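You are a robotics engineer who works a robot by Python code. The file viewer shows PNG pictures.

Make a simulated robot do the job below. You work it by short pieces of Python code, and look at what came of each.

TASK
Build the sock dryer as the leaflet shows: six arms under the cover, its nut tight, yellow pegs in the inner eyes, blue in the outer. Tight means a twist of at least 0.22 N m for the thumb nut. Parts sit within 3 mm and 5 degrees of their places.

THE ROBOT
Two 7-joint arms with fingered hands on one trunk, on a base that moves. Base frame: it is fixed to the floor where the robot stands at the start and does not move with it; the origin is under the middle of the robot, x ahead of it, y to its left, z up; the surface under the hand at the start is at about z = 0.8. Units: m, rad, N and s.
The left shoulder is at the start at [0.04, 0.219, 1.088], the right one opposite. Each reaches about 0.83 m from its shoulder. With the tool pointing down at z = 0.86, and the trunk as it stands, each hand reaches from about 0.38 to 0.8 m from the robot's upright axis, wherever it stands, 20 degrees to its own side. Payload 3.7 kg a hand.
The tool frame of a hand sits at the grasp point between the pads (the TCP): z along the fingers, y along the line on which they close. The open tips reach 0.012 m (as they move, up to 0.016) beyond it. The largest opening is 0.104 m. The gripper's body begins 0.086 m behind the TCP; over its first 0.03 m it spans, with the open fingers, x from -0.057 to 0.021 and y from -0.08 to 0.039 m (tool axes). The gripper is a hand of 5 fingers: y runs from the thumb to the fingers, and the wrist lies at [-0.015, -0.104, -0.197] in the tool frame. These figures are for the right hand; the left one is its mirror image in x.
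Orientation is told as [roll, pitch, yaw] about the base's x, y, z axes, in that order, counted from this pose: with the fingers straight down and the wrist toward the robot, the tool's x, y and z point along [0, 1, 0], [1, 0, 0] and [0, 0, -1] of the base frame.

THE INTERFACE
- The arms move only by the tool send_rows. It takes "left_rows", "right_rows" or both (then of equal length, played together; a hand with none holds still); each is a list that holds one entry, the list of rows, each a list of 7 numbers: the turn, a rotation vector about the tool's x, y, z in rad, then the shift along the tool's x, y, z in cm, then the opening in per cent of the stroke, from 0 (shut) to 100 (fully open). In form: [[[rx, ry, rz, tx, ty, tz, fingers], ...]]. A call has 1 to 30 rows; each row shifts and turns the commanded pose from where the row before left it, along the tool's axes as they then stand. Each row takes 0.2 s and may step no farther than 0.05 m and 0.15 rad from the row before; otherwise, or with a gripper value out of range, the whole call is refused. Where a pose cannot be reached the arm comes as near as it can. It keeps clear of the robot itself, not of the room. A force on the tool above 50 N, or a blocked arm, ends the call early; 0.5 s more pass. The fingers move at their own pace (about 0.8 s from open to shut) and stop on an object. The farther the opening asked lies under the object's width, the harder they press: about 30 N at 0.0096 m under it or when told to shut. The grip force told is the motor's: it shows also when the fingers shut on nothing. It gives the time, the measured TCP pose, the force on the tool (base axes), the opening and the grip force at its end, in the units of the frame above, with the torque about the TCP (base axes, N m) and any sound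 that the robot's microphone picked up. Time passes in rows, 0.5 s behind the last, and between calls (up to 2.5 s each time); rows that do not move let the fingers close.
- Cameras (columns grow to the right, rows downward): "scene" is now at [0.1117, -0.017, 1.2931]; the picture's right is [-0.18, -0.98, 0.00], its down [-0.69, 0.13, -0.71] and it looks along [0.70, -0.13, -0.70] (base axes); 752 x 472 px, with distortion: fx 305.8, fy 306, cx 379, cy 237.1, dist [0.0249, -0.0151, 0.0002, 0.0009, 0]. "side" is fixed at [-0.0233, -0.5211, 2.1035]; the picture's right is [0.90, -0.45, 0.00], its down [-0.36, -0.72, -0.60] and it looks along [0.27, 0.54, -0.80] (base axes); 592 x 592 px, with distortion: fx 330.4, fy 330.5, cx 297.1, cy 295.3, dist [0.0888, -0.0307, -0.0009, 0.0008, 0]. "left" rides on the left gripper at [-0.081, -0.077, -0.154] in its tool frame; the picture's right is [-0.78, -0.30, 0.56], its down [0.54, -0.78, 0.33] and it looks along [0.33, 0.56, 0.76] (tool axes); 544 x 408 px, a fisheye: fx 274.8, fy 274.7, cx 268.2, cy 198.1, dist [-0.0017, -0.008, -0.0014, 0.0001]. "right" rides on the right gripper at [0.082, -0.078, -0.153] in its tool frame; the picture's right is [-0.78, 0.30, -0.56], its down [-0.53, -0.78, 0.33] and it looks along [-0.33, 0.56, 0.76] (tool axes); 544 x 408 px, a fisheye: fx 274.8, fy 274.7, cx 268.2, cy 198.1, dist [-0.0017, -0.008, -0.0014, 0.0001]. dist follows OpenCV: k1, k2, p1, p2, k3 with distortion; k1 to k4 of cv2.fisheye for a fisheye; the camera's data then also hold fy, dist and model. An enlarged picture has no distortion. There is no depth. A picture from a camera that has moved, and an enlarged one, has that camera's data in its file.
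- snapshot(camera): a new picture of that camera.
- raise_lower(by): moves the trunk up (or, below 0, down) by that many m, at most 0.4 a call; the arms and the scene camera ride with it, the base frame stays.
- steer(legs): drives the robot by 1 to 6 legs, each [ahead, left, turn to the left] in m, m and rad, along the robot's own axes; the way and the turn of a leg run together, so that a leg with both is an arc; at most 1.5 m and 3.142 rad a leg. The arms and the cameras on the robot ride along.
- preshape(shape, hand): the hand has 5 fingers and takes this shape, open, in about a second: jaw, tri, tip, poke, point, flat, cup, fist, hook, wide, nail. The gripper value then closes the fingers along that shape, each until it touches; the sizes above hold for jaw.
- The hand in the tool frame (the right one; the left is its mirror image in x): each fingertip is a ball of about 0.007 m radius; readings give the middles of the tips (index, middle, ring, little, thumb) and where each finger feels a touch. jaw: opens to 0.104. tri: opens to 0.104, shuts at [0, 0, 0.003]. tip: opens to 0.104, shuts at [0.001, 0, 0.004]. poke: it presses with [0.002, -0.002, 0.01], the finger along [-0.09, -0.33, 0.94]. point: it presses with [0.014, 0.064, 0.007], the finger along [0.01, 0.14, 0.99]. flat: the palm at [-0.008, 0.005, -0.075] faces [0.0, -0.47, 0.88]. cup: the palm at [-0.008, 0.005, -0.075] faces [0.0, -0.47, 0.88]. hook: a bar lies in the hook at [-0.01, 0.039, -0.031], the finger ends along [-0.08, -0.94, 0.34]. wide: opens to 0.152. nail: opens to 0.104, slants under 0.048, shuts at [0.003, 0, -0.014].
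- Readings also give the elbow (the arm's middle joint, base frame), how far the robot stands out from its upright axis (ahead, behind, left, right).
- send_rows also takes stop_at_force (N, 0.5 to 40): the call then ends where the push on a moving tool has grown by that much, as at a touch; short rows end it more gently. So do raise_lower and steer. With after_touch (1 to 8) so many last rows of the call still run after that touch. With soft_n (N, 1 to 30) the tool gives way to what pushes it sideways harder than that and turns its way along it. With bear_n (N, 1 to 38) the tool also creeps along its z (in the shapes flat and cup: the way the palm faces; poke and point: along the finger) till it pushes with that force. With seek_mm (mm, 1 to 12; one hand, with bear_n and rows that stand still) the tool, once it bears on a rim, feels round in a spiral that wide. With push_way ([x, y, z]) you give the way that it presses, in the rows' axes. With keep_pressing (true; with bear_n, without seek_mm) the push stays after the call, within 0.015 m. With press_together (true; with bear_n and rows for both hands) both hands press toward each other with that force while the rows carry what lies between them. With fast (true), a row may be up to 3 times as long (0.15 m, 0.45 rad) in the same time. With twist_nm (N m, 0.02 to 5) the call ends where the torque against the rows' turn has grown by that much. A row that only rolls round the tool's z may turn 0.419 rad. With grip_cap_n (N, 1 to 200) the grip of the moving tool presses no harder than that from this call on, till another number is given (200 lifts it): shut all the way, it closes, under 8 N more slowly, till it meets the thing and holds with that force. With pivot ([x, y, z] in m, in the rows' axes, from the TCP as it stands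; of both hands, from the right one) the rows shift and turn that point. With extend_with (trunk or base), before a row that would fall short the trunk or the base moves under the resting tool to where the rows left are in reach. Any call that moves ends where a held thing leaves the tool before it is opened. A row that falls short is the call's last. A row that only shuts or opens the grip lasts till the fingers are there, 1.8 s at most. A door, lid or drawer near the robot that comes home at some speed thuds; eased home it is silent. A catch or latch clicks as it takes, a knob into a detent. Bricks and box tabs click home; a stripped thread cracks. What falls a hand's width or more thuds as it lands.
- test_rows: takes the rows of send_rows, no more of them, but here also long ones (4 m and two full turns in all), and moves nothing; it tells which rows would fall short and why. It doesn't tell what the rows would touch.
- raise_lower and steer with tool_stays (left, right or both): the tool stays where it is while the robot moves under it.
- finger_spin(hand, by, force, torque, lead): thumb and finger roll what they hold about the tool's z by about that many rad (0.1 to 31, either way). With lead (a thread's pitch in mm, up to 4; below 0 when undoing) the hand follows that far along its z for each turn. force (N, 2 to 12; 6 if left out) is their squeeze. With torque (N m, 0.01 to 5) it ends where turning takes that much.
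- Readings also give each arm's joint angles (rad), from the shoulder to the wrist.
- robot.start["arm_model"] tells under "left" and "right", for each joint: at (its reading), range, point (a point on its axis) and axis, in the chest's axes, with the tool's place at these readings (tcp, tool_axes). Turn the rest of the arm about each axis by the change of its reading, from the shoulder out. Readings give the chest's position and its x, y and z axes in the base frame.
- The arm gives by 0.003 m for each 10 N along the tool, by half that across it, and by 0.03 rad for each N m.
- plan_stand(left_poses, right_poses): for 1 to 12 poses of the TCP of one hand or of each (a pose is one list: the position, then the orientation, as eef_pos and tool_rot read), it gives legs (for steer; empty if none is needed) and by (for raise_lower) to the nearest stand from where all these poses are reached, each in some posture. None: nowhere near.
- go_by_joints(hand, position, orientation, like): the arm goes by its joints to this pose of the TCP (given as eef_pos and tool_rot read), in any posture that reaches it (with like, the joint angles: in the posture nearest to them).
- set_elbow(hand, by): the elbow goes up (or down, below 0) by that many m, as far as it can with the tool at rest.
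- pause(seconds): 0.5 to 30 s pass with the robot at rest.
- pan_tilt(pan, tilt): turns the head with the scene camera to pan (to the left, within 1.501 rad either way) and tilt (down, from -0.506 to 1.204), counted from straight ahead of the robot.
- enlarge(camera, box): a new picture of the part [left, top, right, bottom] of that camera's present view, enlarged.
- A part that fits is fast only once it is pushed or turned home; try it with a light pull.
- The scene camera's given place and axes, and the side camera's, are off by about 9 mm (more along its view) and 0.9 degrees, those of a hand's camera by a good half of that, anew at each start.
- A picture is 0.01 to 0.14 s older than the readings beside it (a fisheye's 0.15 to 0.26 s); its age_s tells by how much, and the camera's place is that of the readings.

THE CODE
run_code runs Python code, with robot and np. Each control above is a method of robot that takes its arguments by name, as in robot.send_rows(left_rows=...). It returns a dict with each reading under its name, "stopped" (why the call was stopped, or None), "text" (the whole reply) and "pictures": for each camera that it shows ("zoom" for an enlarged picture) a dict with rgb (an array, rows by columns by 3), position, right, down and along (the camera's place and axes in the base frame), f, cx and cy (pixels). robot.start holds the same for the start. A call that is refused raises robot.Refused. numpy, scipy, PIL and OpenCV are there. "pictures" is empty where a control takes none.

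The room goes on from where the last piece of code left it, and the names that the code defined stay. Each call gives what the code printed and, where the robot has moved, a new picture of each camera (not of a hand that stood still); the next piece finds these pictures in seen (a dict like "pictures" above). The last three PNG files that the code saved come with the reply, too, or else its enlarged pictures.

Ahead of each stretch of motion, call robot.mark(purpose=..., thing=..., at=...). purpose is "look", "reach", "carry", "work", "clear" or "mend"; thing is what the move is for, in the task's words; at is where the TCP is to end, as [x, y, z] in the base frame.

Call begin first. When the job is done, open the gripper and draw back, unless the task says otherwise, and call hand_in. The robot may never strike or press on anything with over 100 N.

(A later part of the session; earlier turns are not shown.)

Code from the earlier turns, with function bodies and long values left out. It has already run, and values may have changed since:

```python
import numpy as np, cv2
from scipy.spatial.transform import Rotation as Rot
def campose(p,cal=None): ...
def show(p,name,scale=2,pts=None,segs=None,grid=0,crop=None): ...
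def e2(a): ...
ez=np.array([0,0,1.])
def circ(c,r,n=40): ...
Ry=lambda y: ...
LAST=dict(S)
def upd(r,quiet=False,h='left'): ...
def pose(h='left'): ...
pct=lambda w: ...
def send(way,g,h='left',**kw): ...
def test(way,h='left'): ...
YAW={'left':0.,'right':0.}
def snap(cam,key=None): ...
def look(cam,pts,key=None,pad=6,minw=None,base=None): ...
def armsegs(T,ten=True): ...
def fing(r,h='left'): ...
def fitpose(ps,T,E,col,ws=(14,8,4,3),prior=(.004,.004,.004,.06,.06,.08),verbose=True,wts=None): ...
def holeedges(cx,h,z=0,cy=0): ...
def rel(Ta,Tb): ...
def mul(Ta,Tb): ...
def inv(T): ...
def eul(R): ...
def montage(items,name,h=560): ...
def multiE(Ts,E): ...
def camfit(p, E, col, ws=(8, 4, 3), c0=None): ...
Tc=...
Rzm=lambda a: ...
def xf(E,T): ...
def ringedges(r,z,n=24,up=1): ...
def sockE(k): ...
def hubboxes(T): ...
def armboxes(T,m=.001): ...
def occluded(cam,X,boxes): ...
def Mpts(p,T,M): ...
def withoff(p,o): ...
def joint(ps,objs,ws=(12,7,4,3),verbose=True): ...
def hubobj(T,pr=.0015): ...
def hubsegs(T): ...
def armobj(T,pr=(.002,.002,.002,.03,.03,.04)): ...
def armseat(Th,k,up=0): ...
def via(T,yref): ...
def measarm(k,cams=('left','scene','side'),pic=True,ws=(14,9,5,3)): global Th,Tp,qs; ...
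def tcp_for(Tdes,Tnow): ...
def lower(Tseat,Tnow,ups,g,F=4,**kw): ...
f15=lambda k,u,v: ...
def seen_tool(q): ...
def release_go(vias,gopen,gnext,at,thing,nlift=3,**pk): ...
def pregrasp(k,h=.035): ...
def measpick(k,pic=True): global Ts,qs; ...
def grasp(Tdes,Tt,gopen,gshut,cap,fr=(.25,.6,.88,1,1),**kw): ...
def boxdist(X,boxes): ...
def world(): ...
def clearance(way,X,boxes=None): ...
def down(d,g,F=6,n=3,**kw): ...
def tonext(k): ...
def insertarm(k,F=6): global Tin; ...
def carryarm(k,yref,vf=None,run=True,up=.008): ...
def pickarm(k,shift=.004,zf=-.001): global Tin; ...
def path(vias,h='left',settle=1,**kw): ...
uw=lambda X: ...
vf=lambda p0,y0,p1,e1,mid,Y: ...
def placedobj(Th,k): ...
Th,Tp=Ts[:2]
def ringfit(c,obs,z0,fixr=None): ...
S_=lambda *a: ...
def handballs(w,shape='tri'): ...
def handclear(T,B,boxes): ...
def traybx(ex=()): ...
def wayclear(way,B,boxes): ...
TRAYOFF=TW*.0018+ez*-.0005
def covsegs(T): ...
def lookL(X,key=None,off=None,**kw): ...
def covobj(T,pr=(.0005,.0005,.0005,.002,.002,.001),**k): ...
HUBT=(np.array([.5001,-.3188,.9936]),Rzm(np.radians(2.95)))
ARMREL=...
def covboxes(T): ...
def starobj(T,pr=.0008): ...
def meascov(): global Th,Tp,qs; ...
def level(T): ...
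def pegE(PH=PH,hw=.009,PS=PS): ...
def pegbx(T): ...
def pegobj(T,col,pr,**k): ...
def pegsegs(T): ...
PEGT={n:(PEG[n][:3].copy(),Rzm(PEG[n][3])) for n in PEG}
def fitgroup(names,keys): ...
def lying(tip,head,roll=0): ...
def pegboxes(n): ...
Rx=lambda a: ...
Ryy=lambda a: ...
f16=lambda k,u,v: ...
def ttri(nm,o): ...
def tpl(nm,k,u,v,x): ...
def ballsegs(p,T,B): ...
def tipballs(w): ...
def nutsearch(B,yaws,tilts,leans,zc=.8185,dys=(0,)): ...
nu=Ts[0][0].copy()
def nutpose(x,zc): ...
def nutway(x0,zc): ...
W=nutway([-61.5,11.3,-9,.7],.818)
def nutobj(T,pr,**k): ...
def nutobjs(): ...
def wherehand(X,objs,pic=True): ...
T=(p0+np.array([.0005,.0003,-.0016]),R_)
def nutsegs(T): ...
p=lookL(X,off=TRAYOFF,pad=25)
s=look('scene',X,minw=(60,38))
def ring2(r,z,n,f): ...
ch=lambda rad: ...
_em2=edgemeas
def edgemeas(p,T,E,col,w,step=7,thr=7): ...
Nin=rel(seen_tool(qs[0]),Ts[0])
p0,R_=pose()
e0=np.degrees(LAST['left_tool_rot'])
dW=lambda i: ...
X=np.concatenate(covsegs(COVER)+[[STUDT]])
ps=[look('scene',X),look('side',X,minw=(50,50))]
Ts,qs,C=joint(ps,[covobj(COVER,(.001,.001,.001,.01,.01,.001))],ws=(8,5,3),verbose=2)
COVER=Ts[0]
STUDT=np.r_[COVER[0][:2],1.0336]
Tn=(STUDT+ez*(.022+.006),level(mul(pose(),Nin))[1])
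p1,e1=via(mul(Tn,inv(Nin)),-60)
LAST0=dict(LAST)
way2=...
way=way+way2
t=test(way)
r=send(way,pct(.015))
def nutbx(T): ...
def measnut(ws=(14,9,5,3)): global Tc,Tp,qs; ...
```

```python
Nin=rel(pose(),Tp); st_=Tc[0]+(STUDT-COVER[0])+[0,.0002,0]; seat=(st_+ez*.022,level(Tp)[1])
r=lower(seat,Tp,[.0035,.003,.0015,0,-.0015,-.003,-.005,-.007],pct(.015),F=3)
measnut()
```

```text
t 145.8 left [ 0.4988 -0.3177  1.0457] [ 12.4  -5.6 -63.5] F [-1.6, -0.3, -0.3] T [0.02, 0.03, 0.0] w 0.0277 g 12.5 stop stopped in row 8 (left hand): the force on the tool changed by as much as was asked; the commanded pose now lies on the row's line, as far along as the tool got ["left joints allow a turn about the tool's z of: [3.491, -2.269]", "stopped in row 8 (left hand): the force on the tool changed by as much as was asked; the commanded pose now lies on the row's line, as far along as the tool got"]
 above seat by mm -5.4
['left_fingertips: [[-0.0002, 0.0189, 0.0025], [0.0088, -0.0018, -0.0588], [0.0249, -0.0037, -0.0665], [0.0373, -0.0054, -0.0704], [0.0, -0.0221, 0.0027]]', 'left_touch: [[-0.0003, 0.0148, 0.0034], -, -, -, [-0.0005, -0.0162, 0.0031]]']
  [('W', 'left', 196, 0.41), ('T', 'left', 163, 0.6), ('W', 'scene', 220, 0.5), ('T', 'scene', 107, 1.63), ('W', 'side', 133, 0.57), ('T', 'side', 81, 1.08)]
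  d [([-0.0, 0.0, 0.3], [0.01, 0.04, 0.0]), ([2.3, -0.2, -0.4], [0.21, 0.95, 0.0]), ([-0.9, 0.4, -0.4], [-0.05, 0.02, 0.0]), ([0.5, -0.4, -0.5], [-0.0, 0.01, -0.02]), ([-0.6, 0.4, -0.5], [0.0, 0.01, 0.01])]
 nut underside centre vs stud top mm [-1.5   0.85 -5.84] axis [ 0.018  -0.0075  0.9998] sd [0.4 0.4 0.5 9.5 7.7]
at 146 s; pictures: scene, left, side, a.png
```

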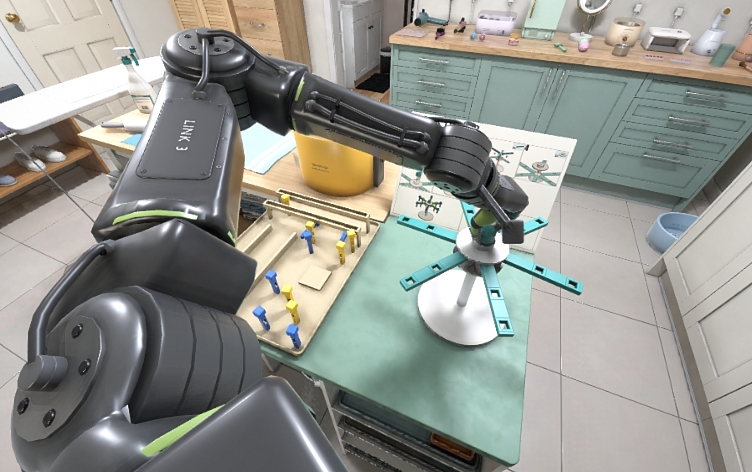

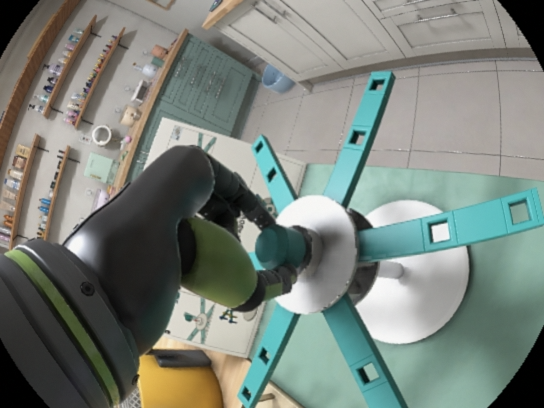

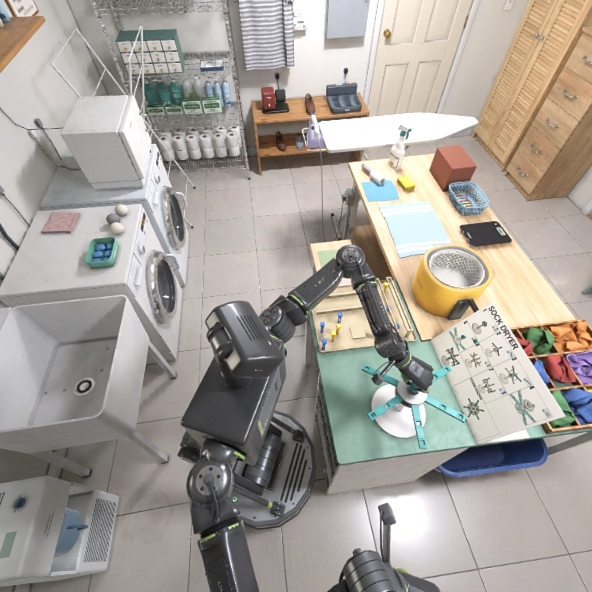

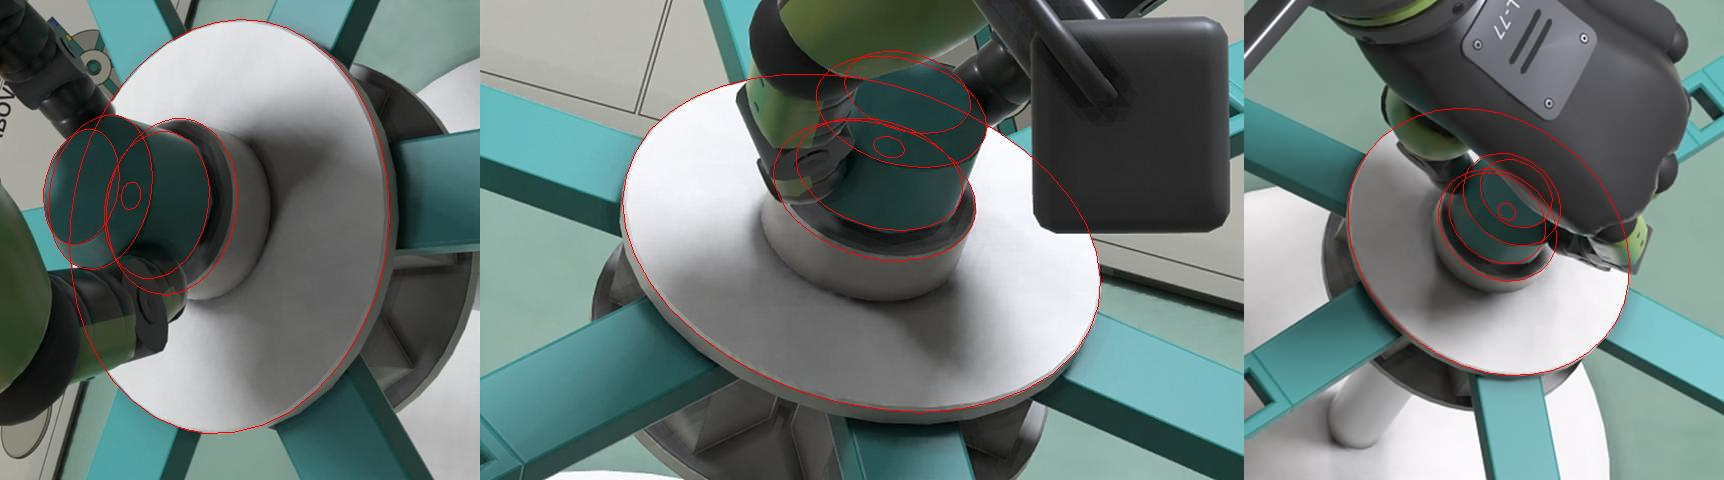

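```python
Tt=seen_tool(qs[0]); print(((Tt[0]-pose()[0])*1000).round(1))
Tdes=(np.r_[st_[:2],1.0278+.0145]+Ry(-63)@[0,.0012,0],Ry(-63)); T=tcp_for(Tdes,Tt); p0,R_=pose()
dR=Rot.from_matrix(R_.T@T[1]).as_rotvec(); way=[(p0,R_)]+[(p0+(T[0]-p0)*s,R_@Rot.from_rotvec(dR*s).as_matrix()) for s in(.25,.7,1,1)]
robot.mark(purpose="reach",thing="thumb nut",at=[float(v) for v in T[0]])
r=send(way,pct(.040)); fing(r); YAW['left']=-63
def measnut2(z,ws=(14,9,5,3)):
    global Tc,Tp,qs,Tt
    T=(np.r_[STUDT[:2],z],np.eye(3)); X=np.concatenate(nutsegs(T)+covsegs(COVER)); ps=[look('left',X),look('scene',X,minw=(70,44)),look('side',X,minw=(50,50))]
    Ts,qs,C=joint(ps,[covobj(COVER,(.0006,.0006,.001,.005,.005,.001)),nutobj(T,[.001,.001,.003,.03,.03,.001],boxes=nutbx)],ws=ws,verbose=1); Tc,Tp=Ts; Tt=seen_tool(qs[0])
    print(' cover',Tc[0],'nut underside vs boss top mm',((Tp[0]+Tp[1]@[0,0,-.022]-Tc[0])*1000).round(2),'axis',Tp[1][:,2],'nut top in tool',(rel(Tt,Tp)[0]*1000).round(1))
    montage([(q,dict(segs=nutsegs(Tp)+covsegs(Tc)[::2])) for q in qs],'a.png',480)
measnut2(1.049)
```

```text
[ 1.2 -1.6 -3.3]
t 148.4 left [ 0.5037 -0.3153  1.0435] [  0.1   0.1 -63.4] F [-0.1, 0.1, 0.4] T [-0.03, -0.01, -0.06] w 0.0408 g 0.1 stop None ["left joints allow a turn about the tool's z of: [3.142, -2.618]"]
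['left_fingertips: [[0.0005, 0.0273, 0.0035], [0.0082, -0.0039, -0.0469], [0.025, -0.0078, -0.0562], [0.036, -0.0077, -0.0628], [0.0005, -0.0279, 0.0034]]']
  [('W', 'left', 218, 0.49), ('T', 'left', 174, 0.86), ('W', 'scene', 232, 0.5), ('T', 'scene', 157, 0.9), ('W', 'side', 159, 0.53), ('T', 'side', 150, 0.85)]
 cover [ 0.5004 -0.3179  1.0226] nut underside vs boss top mm [-0.39  0.61  5.62] axis [-0.0057  0.0045  1.    ] nut top in tool [-2.9 -1.8 -7.5]
at 148 s; pictures: scene, left, side, a.png
```

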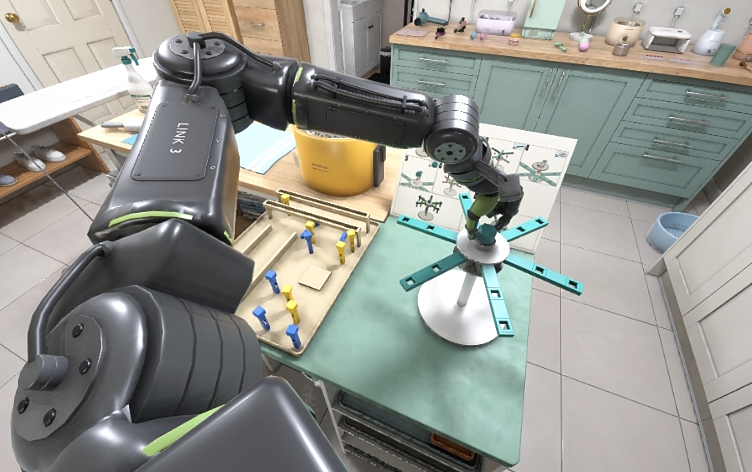

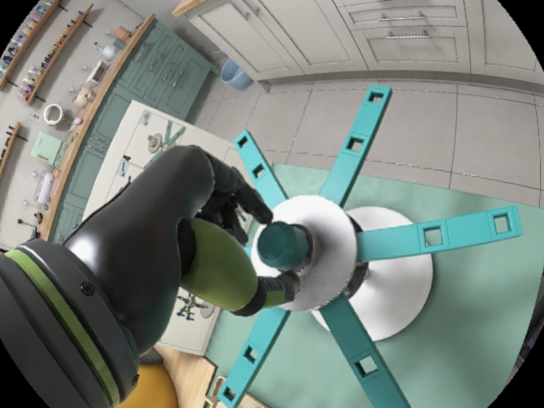

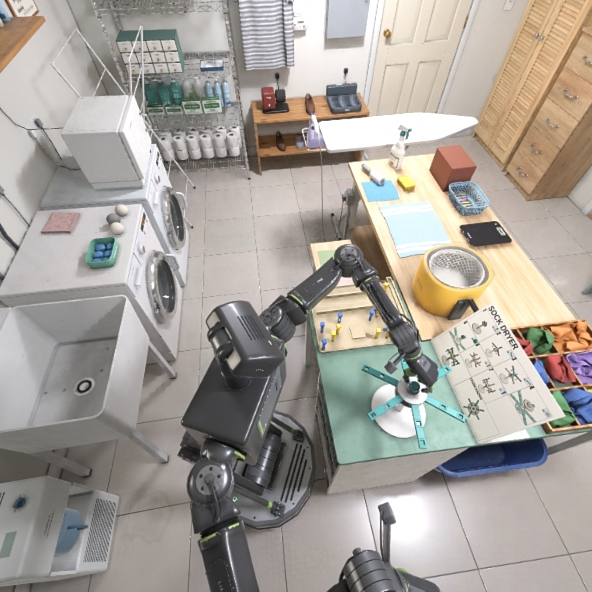

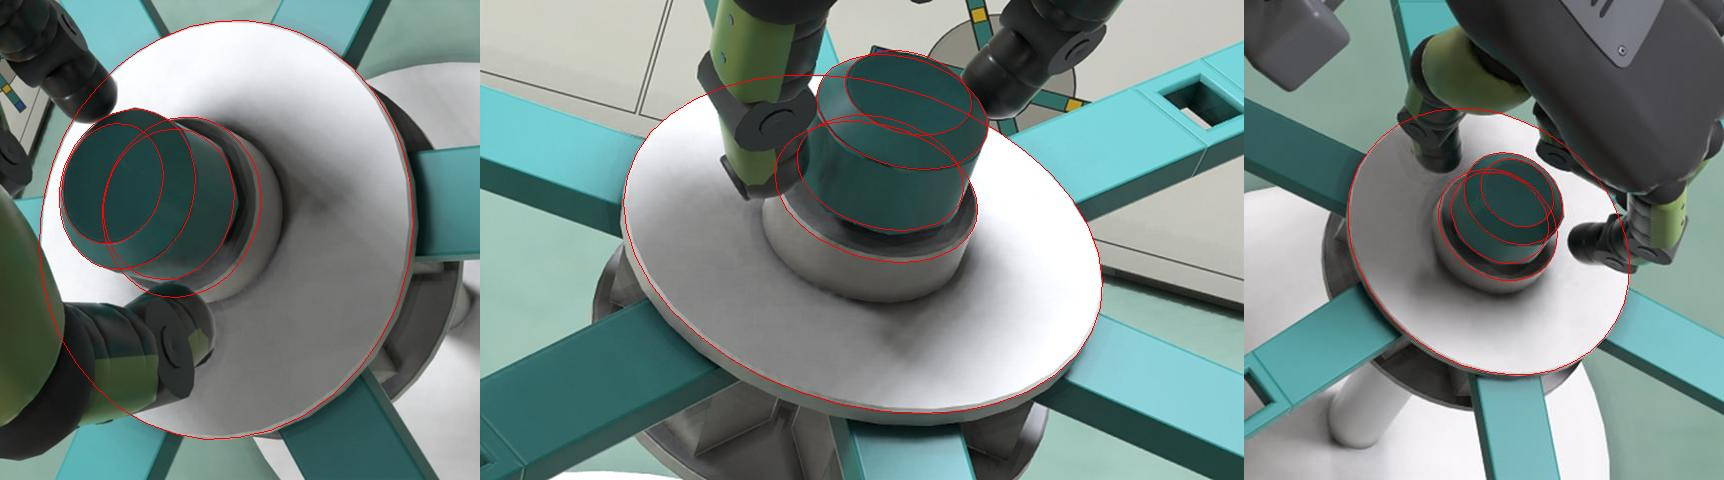

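```python
r=upd(robot.send_rows(left_rows=[[[0,0,0,-.3,-.1,0,pct(.040)]]]))
robot.mark(purpose="work",thing="thumb nut",at=[float(v) for v in pose()[0]-ez*.006])
r=upd(robot.finger_spin(hand="left",by=12.6,force=6,torque=0.1,lead=1.25)); fing(r)
measnut2(1.0475)
```

```text
t 149.0 left [ 0.5012 -0.3165  1.0438] [  0.1   0.1 -63.4] F [-0.3, 0.1, -1.6] T [-0.01, -0.02, 0.01] w 0.0408 g 0.1 stop None ["left joints allow a turn about the tool's z of: [3.142, -2.618]"]
t 190.9 left [ 0.501  -0.3163  1.0411] [  0.1   0.1 -63.4] F [-0.9, 0.4, -0.7] T [-0.02, -0.01, -0.01] w 0.0377 g 0.1 stop None ['fingers rolled: 12.566', 'strokes: 20']
['left_fingertips: [[-0.0002, 0.0264, 0.0036], [0.0079, -0.0034, -0.0498], [0.0235, -0.0072, -0.0579], [0.0357, -0.0064, -0.0637], [0.0013, -0.0263, 0.0024]]']
  [('W', 'left', 202, 0.46), ('T', 'left', 146, 0.85), ('W', 'scene', 230, 0.49), ('T', 'scene', 128, 0.78), ('W', 'side', 150, 0.52), ('T', 'side', 130, 0.79)]
 cover [ 0.5004 -0.3179  1.0227] nut underside vs boss top mm [-0.48  0.59  2.32] axis [0.008 0.002 1.   ] nut top in tool [ 0.1 -0.2 -7.4]
at 191 s; pictures: scene, left, side, a.png
```

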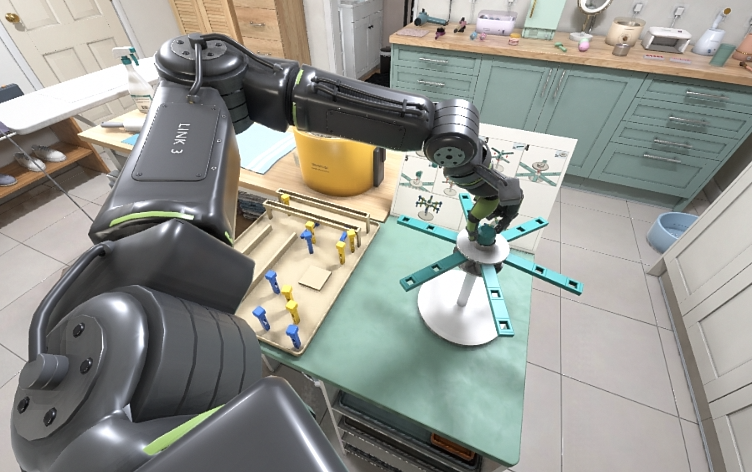

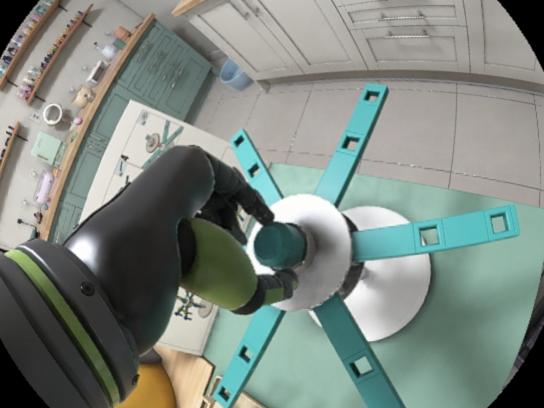

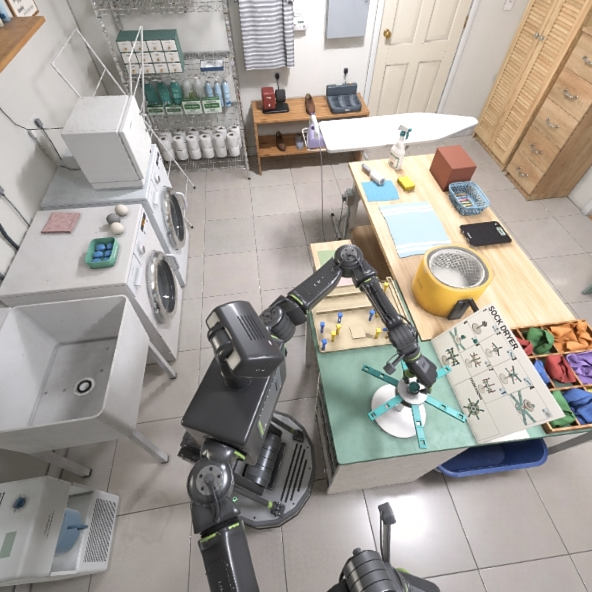

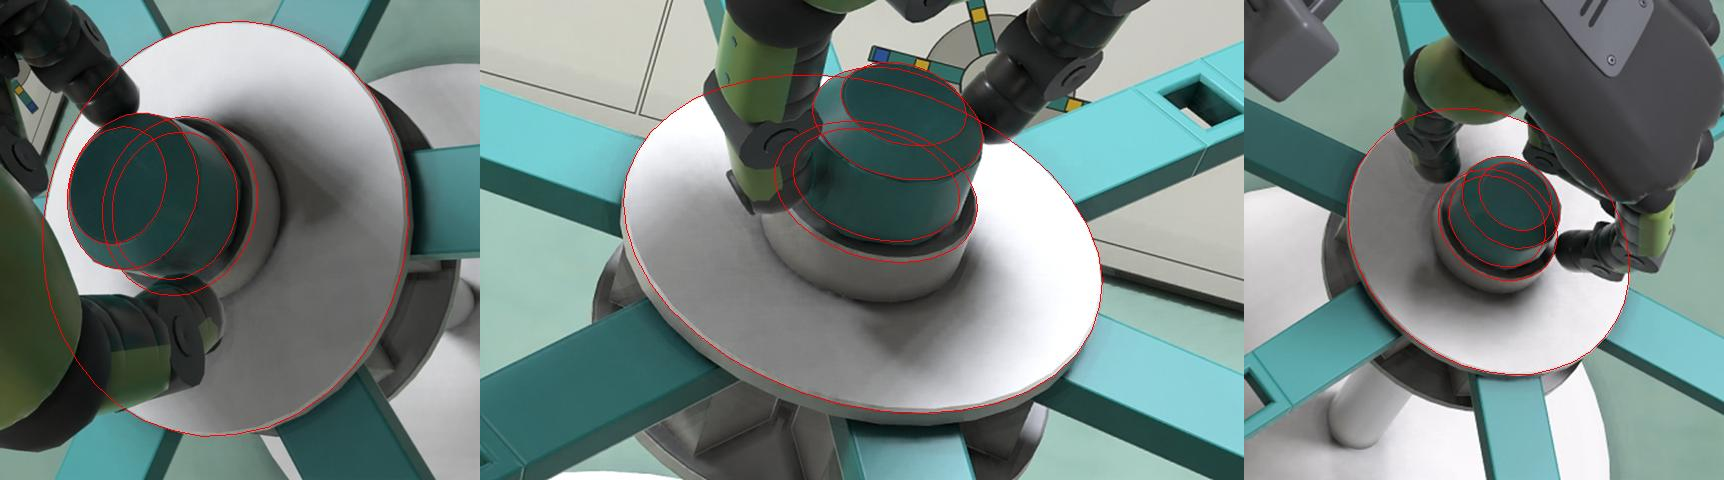

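```python
import inspect
print(pose())
ps=[snap(c) for c in ['scene','side','left']]
for p,n in zip(ps,['a','b','c']): show(p,n+'.png',1.5)
```

```text
(array([ 0.501 , -0.3163,  1.0411]), array([[ 0.8944,  0.4473,  0.0013],
       [ 0.4473, -0.8944,  0.0018],
       [ 0.002 , -0.001 , -1.    ]]))
at 191 s; pictures: a.png, b.png, c.png
```

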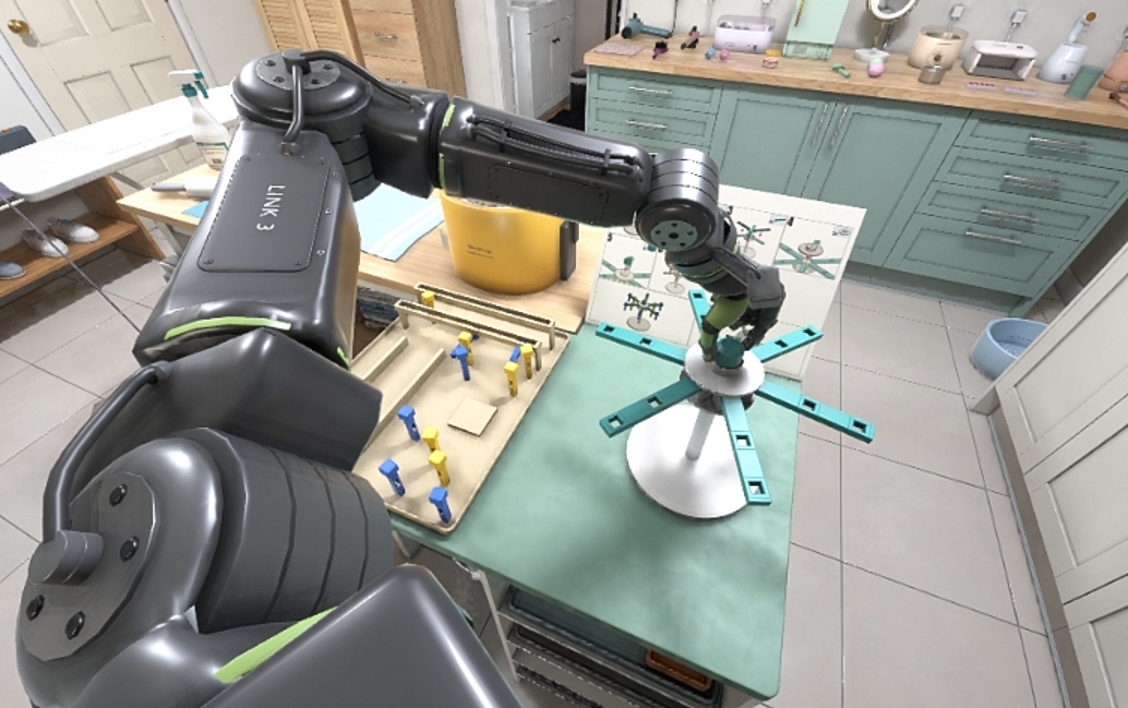

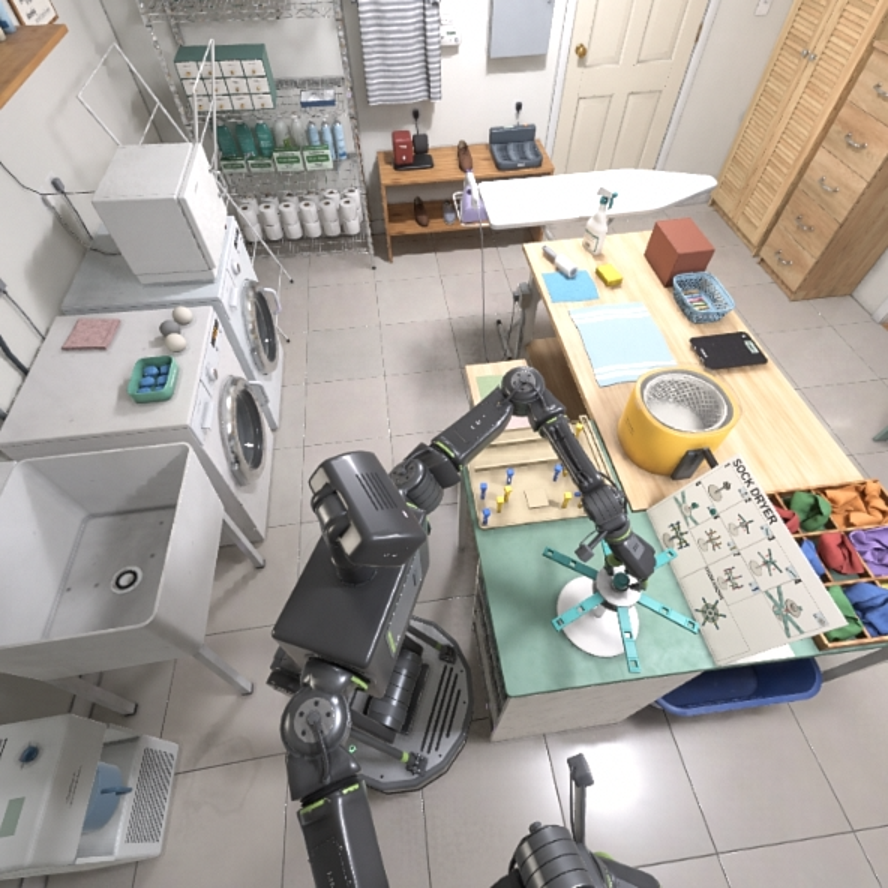

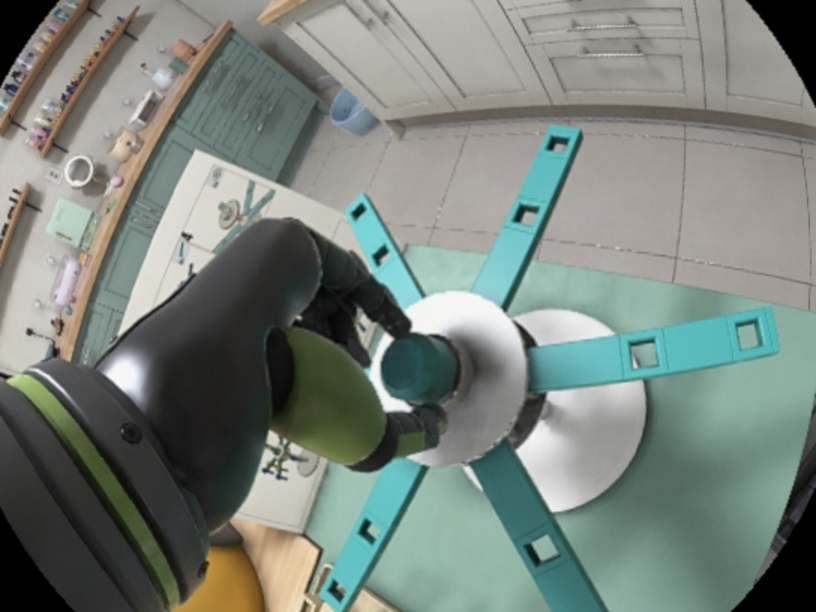

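```python
REF0={c:snap(c) for c in ['scene','side']}
ZREF0=look('scene',np.array([[0.5003+0.18*np.cos(a),-0.3181+0.18*np.sin(a),1.0] for a in np.linspace(0,6.28,12)]))
robot.mark(purpose="work",thing="thumb nut",at=[0.501,-0.316,1.037])
r=robot.finger_spin(hand="left",by=17.0,force=6,torque=0.1,lead=1.5)
print(r['text'][:1500])
upd(r)
ps=[snap(c) for c in ['scene','side','left']]
z=look('scene',np.array([[0.5003+0.06*np.cos(a),-0.3181+0.06*np.sin(a),1.03] for a in np.linspace(0,6.28,12)]))
show(z,'a.png',1.5); show(ps[2],'c.png',1.5)
```

```text
clock: 225.2
left_eef_pos: [0.4998, -0.3153, 1.0393]
left_tool_rot: [0.003, 0.002, -1.101]
left_ft_force: [-0.2, 0.8, 0.3]
left_mean force: [0.31, 0.06, 0.01]
left_torque: [0.0, -0.01, 0.0]
left_grip_width: 0.0317
left_finger_force: 0.1
left_shape: tip
left_fingertips: [[-0.0101, 0.0237, 0.0047], [0.0079, -0.003, -0.051], [0.0244, -0.0066, -0.058], [0.0357, -0.0064, -0.0637], [0.0107, -0.0225, 0.0028]]
left_joint angles: [2.014, 1.052, -2.077, 1.957, 1.323, -0.846, 0.693]
left_elbow: [0.4561, 0.0726, 1.2903]
right_eef_pos: [0.1408, -0.666, 1.1996]
right_tool_rot: [0.001, 0.0, -0.772]
right_ft_force: [0.1, -0.8, -0.4]
right_mean force: [0.16, 0.06, 0.01]
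right_torque: [-0.02, 0.01, -0.04]
right_grip_width: 0.1036
right_finger_force: 0.0
right_shape: jaw
right_fingertips: [[0.006, 0.0582, 0.0025], [-0.0116, 0.0592, 0.004], [-0.0282, 0.0592, -0.0004], [-0.0418, 0.0562, -0.0192], [-0.0007, -0.0594, 0.0026]]
right_joint angles: [1.445, 0.904, -0.784, 1.895, -1.963, 1.826, -2.384]
right_elbow: [-0.1722, -0.6408, 1.21]
trunk travel left (down, up): [-0.461, 0.011]
robot x, y, heading: [-0.0305, -0.1328, -0.776]
stands out: [0.567, 0.297, 0.561, 0.539]
chest position: [-0.0248, -0.1362, 1.2233]
chest axes: [[0.7155, -0.6986, -0.0022], [0.6986, 0.7155, -0.0001], [0.0016, -0.0015, 1.0]]
head pan, tilt: [0.852, 0.791]
fingers rolled: 10.42
strokes: 16
stopped: the twist at the wrist rose to the torque asked for
t 225.2 left [ 0.4998 -0.3153  1.0393] [  0.2   0.1 -63.1] F [-0.2, 0.8, 0.3] T [0.0, -0.01, 0.0] w 0.0317 g 0.1 stop the twist at the wrist rose to the torque asked for ['fingers rolled: 10.42', 'strokes: 16', 'stopped: the twist at the wrist rose to the torque asked for']
at 225 s; pictures: scene, left, side, a.png, c.png
```

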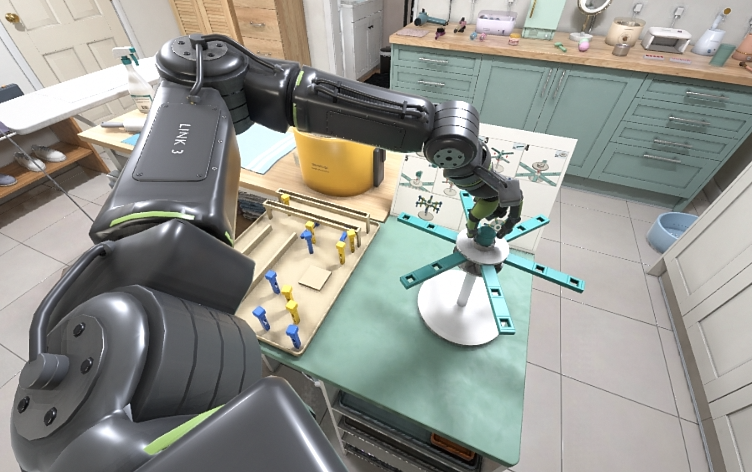

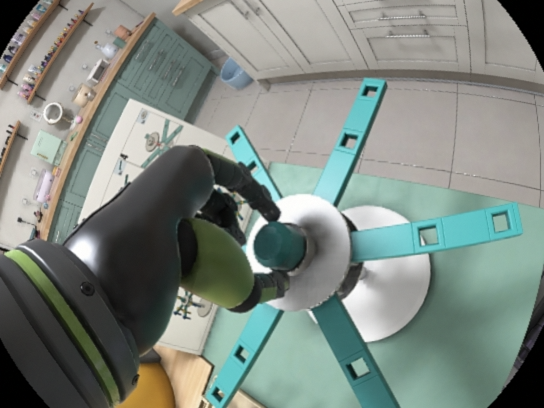

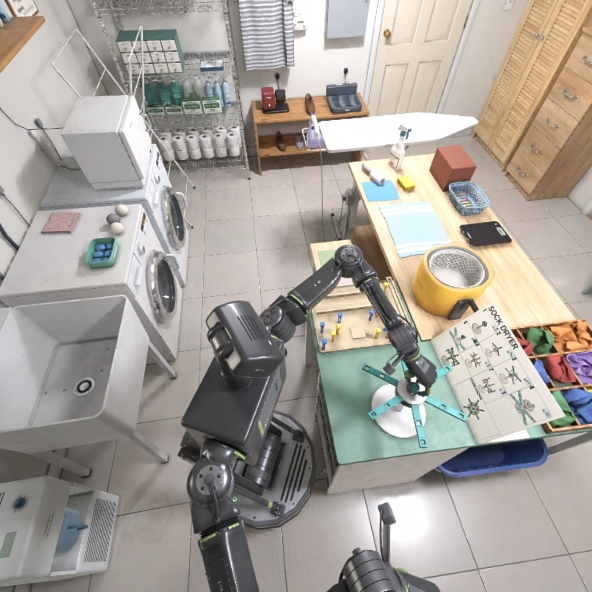

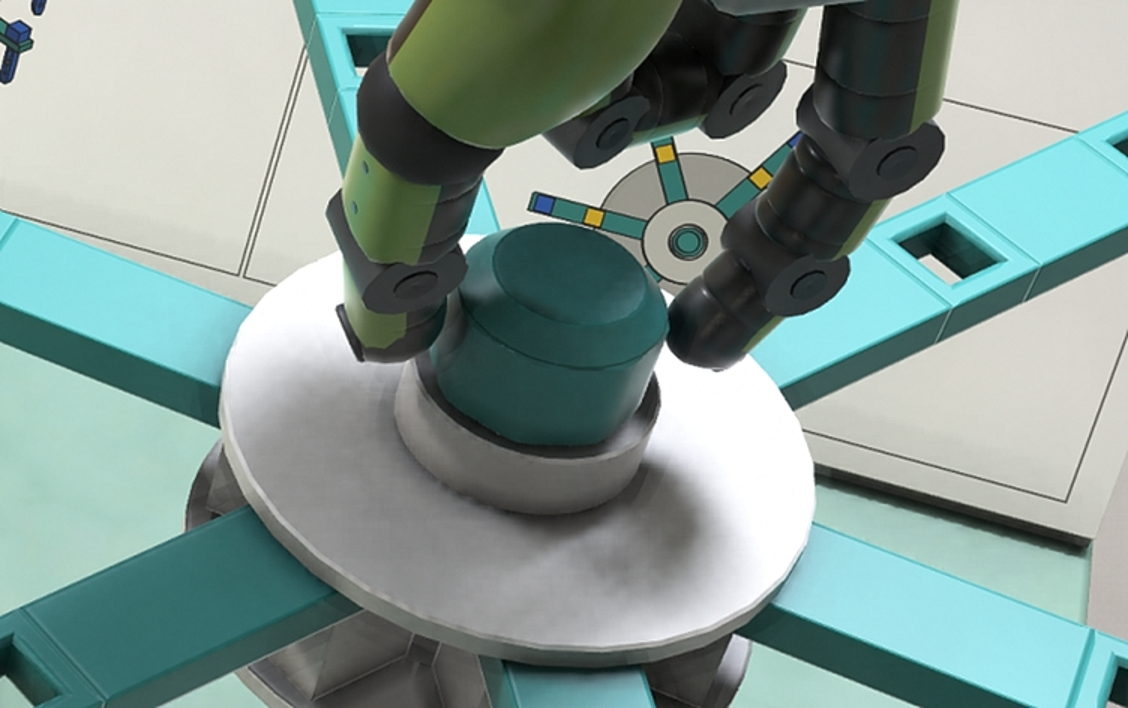

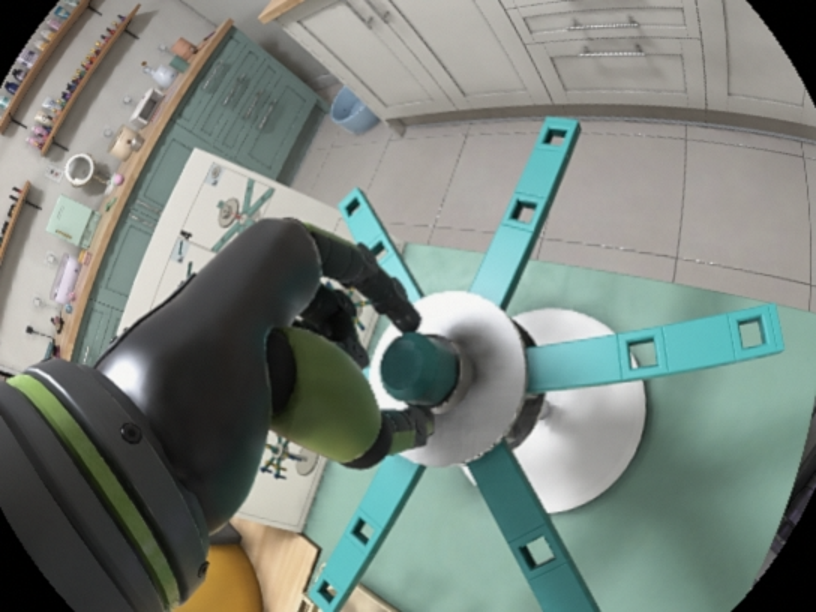

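```python
ARMREL_OLD=dict(ARMREL)
def hubpts(r=.18,z=1.0): return np.array([[HUBT[0][0]+r*np.cos(a),HUBT[0][1]+r*np.sin(a),z] for a in np.linspace(0,6.28,25)])
def measarms(cams=('left','scene','side'),pic=True,T0=None):
    X=hubpts(); ps=[look(c,X,pad=3) for c in cams]
    objs=[placedobj(T0 or HUBT,k) for k in range(6)]
    for o in objs: o['prior']=np.array([.0012,.0012,.0005,.01,.02,.02])
    Ts,qs,C=joint(ps,objs,ws=(10,6,4,3),verbose=0)
    for k,T in enumerate(Ts):
        d=rel(armseat(HUBT,k),T); print(k,(d[0]*1000).round(1),eul(d[1]),'outer end z',round((T[0]+T[1]@[.15,0,0])[2],4))
    if pic: montage([(q,dict(segs=sum([armsegs(T) for T in Ts],[]))) for q in qs[:2]],'a.png',620)
    return Ts,qs
Ts,qs=measarms()
import shutil; shutil.copy('a.png','b.png')
measnut2(1.0425)
```

```text
0 [0.4 0.2 0. ] [-0.  -0.5  0.1] outer end z 1.0038
1 [0.9 0.  0.1] [-0.2 -0.3  0.2] outer end z 1.0034
2 [ 1.1 -1.1  0.1] [ 0.3 -0.  -0.1] outer end z 1.0027
3 [ 0.4 -0.5  0.1] [-0.2  0.  -0.1] outer end z 1.0026
4 [ 0.1 -0.1 -0.1] [-0.2 -0.  -0.1] outer end z 1.0026
5 [0.4 0.4 0.1] [ 0.1 -0.2 -0.2] outer end z 1.0033
  [('W', 'left', 204, 0.45), ('T', 'left', 135, 0.83), ('W', 'scene', 231, 0.49), ('T', 'scene', 144, 1.01), ('W', 'side', 147, 0.61), ('T', 'side', 140, 0.88)]
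 cover [ 0.5003 -0.3178  1.022 ] nut underside vs boss top mm [-0.17  0.98  1.12] axis [-0.0019 -0.0118  0.9999] nut top in tool [ 0.4 -0.3 -6.9]
at 225 s; pictures: b.png, a.png
```

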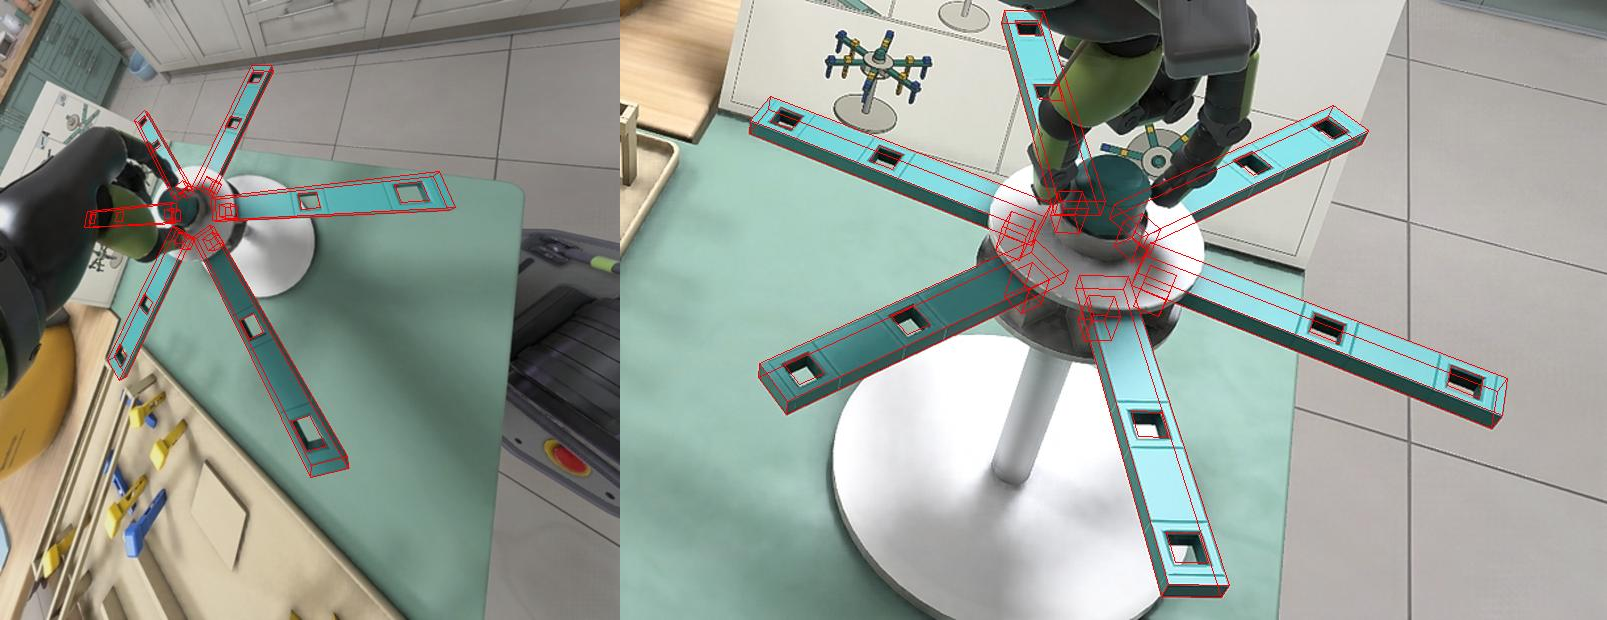

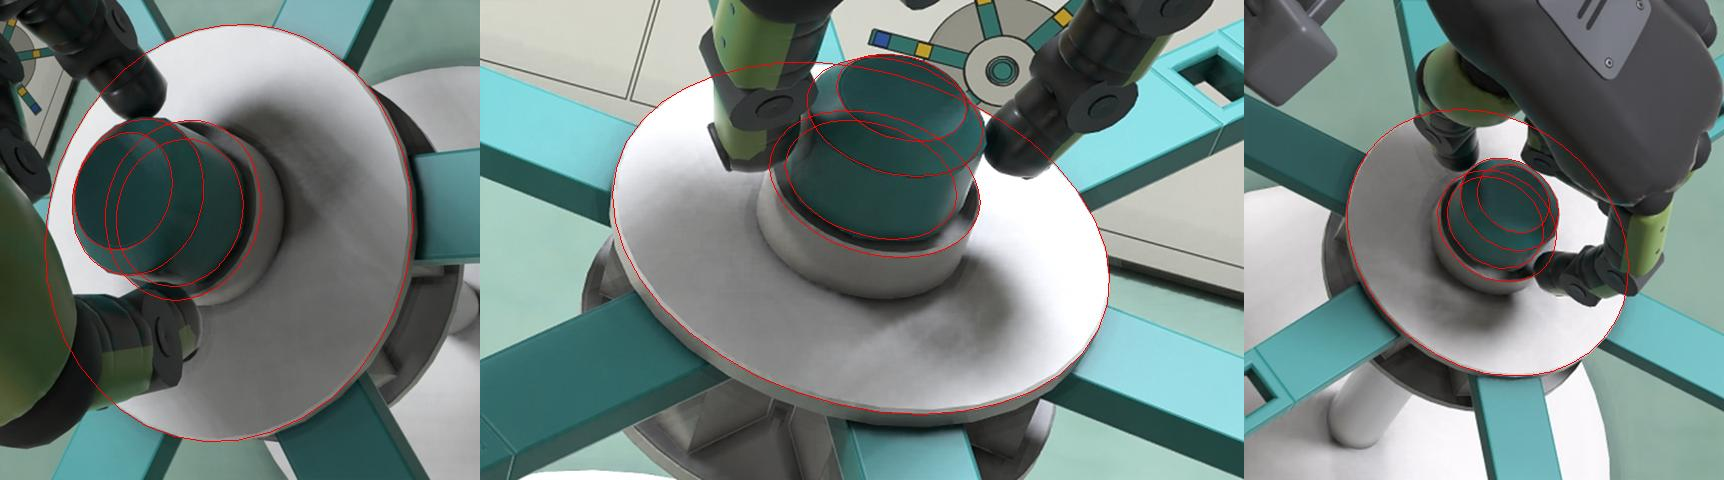

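```python
for k in range(6): ARMREL[k]=armseat((np.zeros(3),np.eye(3)),k)
robot.mark(purpose="work",thing="thumb nut",at=[0.500,-0.315,1.039])
r=upd(robot.send_rows(left_rows=[[[0,0,0,0,0,0,pct(.040)],[0,0,0,0,0,0,pct(.016)],[0,0,0,0,0,0,pct(.016)]]],grip_cap_n=35)); fing(r)
g=pct(.016)
r=upd(robot.send_rows(left_rows=[[[0,0,0.03,0,0,0,g]]*16],twist_nm=0.29,bear_n=8)); fing(r)
print(r['text'][-300:])
```

```text
t 227.1 left [ 0.5007 -0.3157  1.0374] [  0.2   0.1 -63. ] F [2.3, -0.1, -0.1] T [0.0, -0.02, 0.1] w 0.0245 g 26.2 stop None ["left joints allow a turn about the tool's z of: [3.142, -2.618]"]
['left_fingertips: [[0.0001, 0.0211, 0.0042], [0.0082, -0.0024, -0.0565], [0.0237, -0.0069, -0.0629], [0.0355, -0.0069, -0.0692], [-0.0011, -0.0211, 0.0036]]', 'left_touch: [[-0.0005, 0.0171, 0.0043], -, -, -, [-0.0002, -0.016, 0.0031]]']
t 230.8 left [ 0.5005 -0.3171  1.0373] [  0.4  -0.1 -89.9] F [1.0, 2.6, 7.0] T [0.03, -0.01, 0.27] w 0.0242 g 26.1 stop None ["left joints allow a turn about the tool's z of: [2.618, -3.142]"]
['left_fingertips: [[0.0006, 0.0202, 0.0037], [0.0077, -0.0023, -0.059], [0.0248, -0.0038, -0.0654], [0.0365, -0.0058, -0.0701], [-0.0036, -0.0199, 0.0017]]', 'left_touch: [[0.0017, 0.0157, 0.0043], -, -, -, [-0.0029, -0.0165, 0.0019]]']
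trunk travel left (down, up): [-0.461, 0.011]
robot x, y, heading: [-0.0306, -0.1328, -0.776]
stands out: [0.566, 0.298, 0.562, 0.538]
chest position: [-0.0264, -0.1348, 1.2229]
chest axes: [[0.7155, -0.6986, -0.0013], [0.6986, 0.7155, -0.0001], [0.0009, -0.0008, 1.0]]
head pan, tilt: [0.852, 0.791]
at 231 s; pictures: scene, left, side
```

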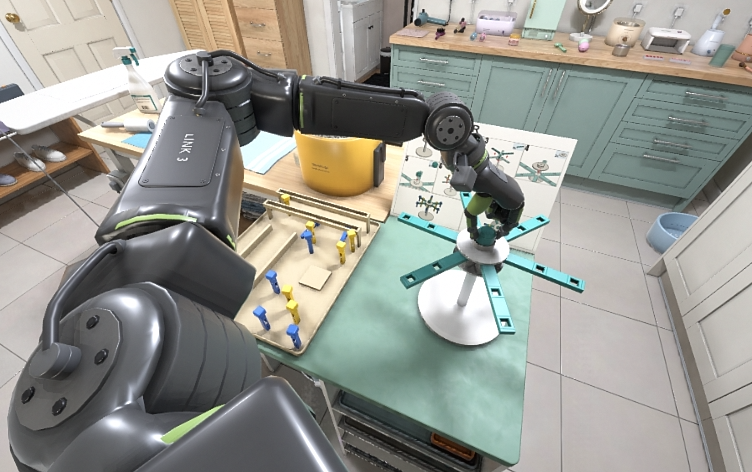

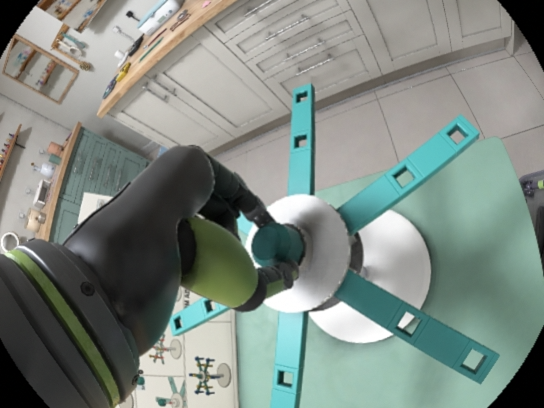

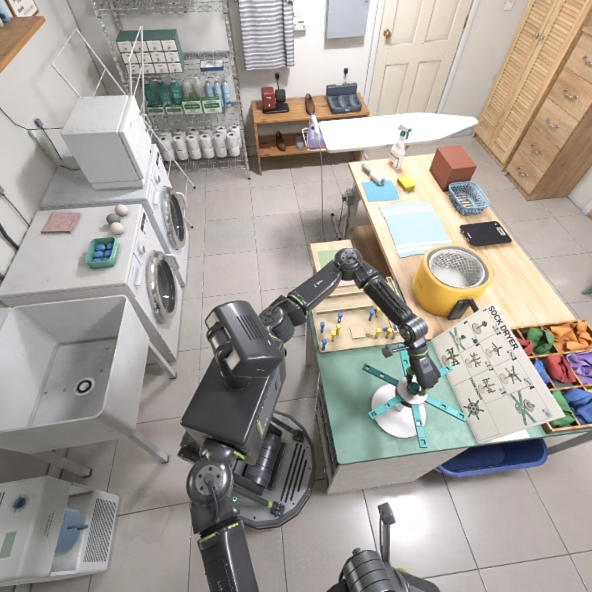

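```python
r=upd(robot.send_rows(left_rows=[[[0,0,0.03,0,0,0,g]]*5],twist_nm=0.08,bear_n=8)); fing(r)
z=look('scene',np.array([[0.5003+0.06*np.cos(a),-0.3181+0.06*np.sin(a),1.03] for a in np.linspace(0,6.28,12)]))
show(z,'c.png',1.3)
Ts,qs=measarms()
```

```text
t 232.7 left [ 0.4986 -0.3172  1.0373] [ -0.1  -0.1 -98. ] F [-1.3, 2.9, 1.2] T [-0.04, 0.0, 0.35] w 0.0243 g 26.1 stop stopped in row 5 (left hand): the torque grew by the amount asked; the commanded pose is now the measured one ["left joints allow a turn about the tool's z of: [2.618, -3.491]", 'stopped in row 5 (left hand): the torque grew by the amount asked; the commanded pose is now the measured one']
['left_fingertips: [[-0.0011, 0.019, 0.0042], [0.0077, -0.0023, -0.059], [0.0248, -0.0038, -0.0654], [0.0365, -0.0058, -0.0701], [-0.0003, -0.0206, 0.0014]]', 'left_touch: [[-0.0012, 0.0157, 0.0036], -, -, -, [-0.0008, -0.0165, 0.0017]]']
0 [0.4 0.  0. ] [-0.  -0.4  0.1] outer end z 1.0036
1 [1.2 0.  0.1] [-0.2 -0.2  0. ] outer end z 1.0032
2 [ 1.2 -1.1  0.1] [ 0.2 -0.1 -0.1] outer end z 1.0028
3 [ 0.3 -0.5  0.1] [-0.2  0.1 -0.2] outer end z 1.0025
4 [ 0.2 -0.1 -0.1] [-0.1 -0.  -0.1] outer end z 1.0025
5 [0.4 0.3 0.1] [ 0.1 -0.2 -0.2] outer end z 1.0033
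at 233 s; pictures: scene, left, side, c.png, a.png
```

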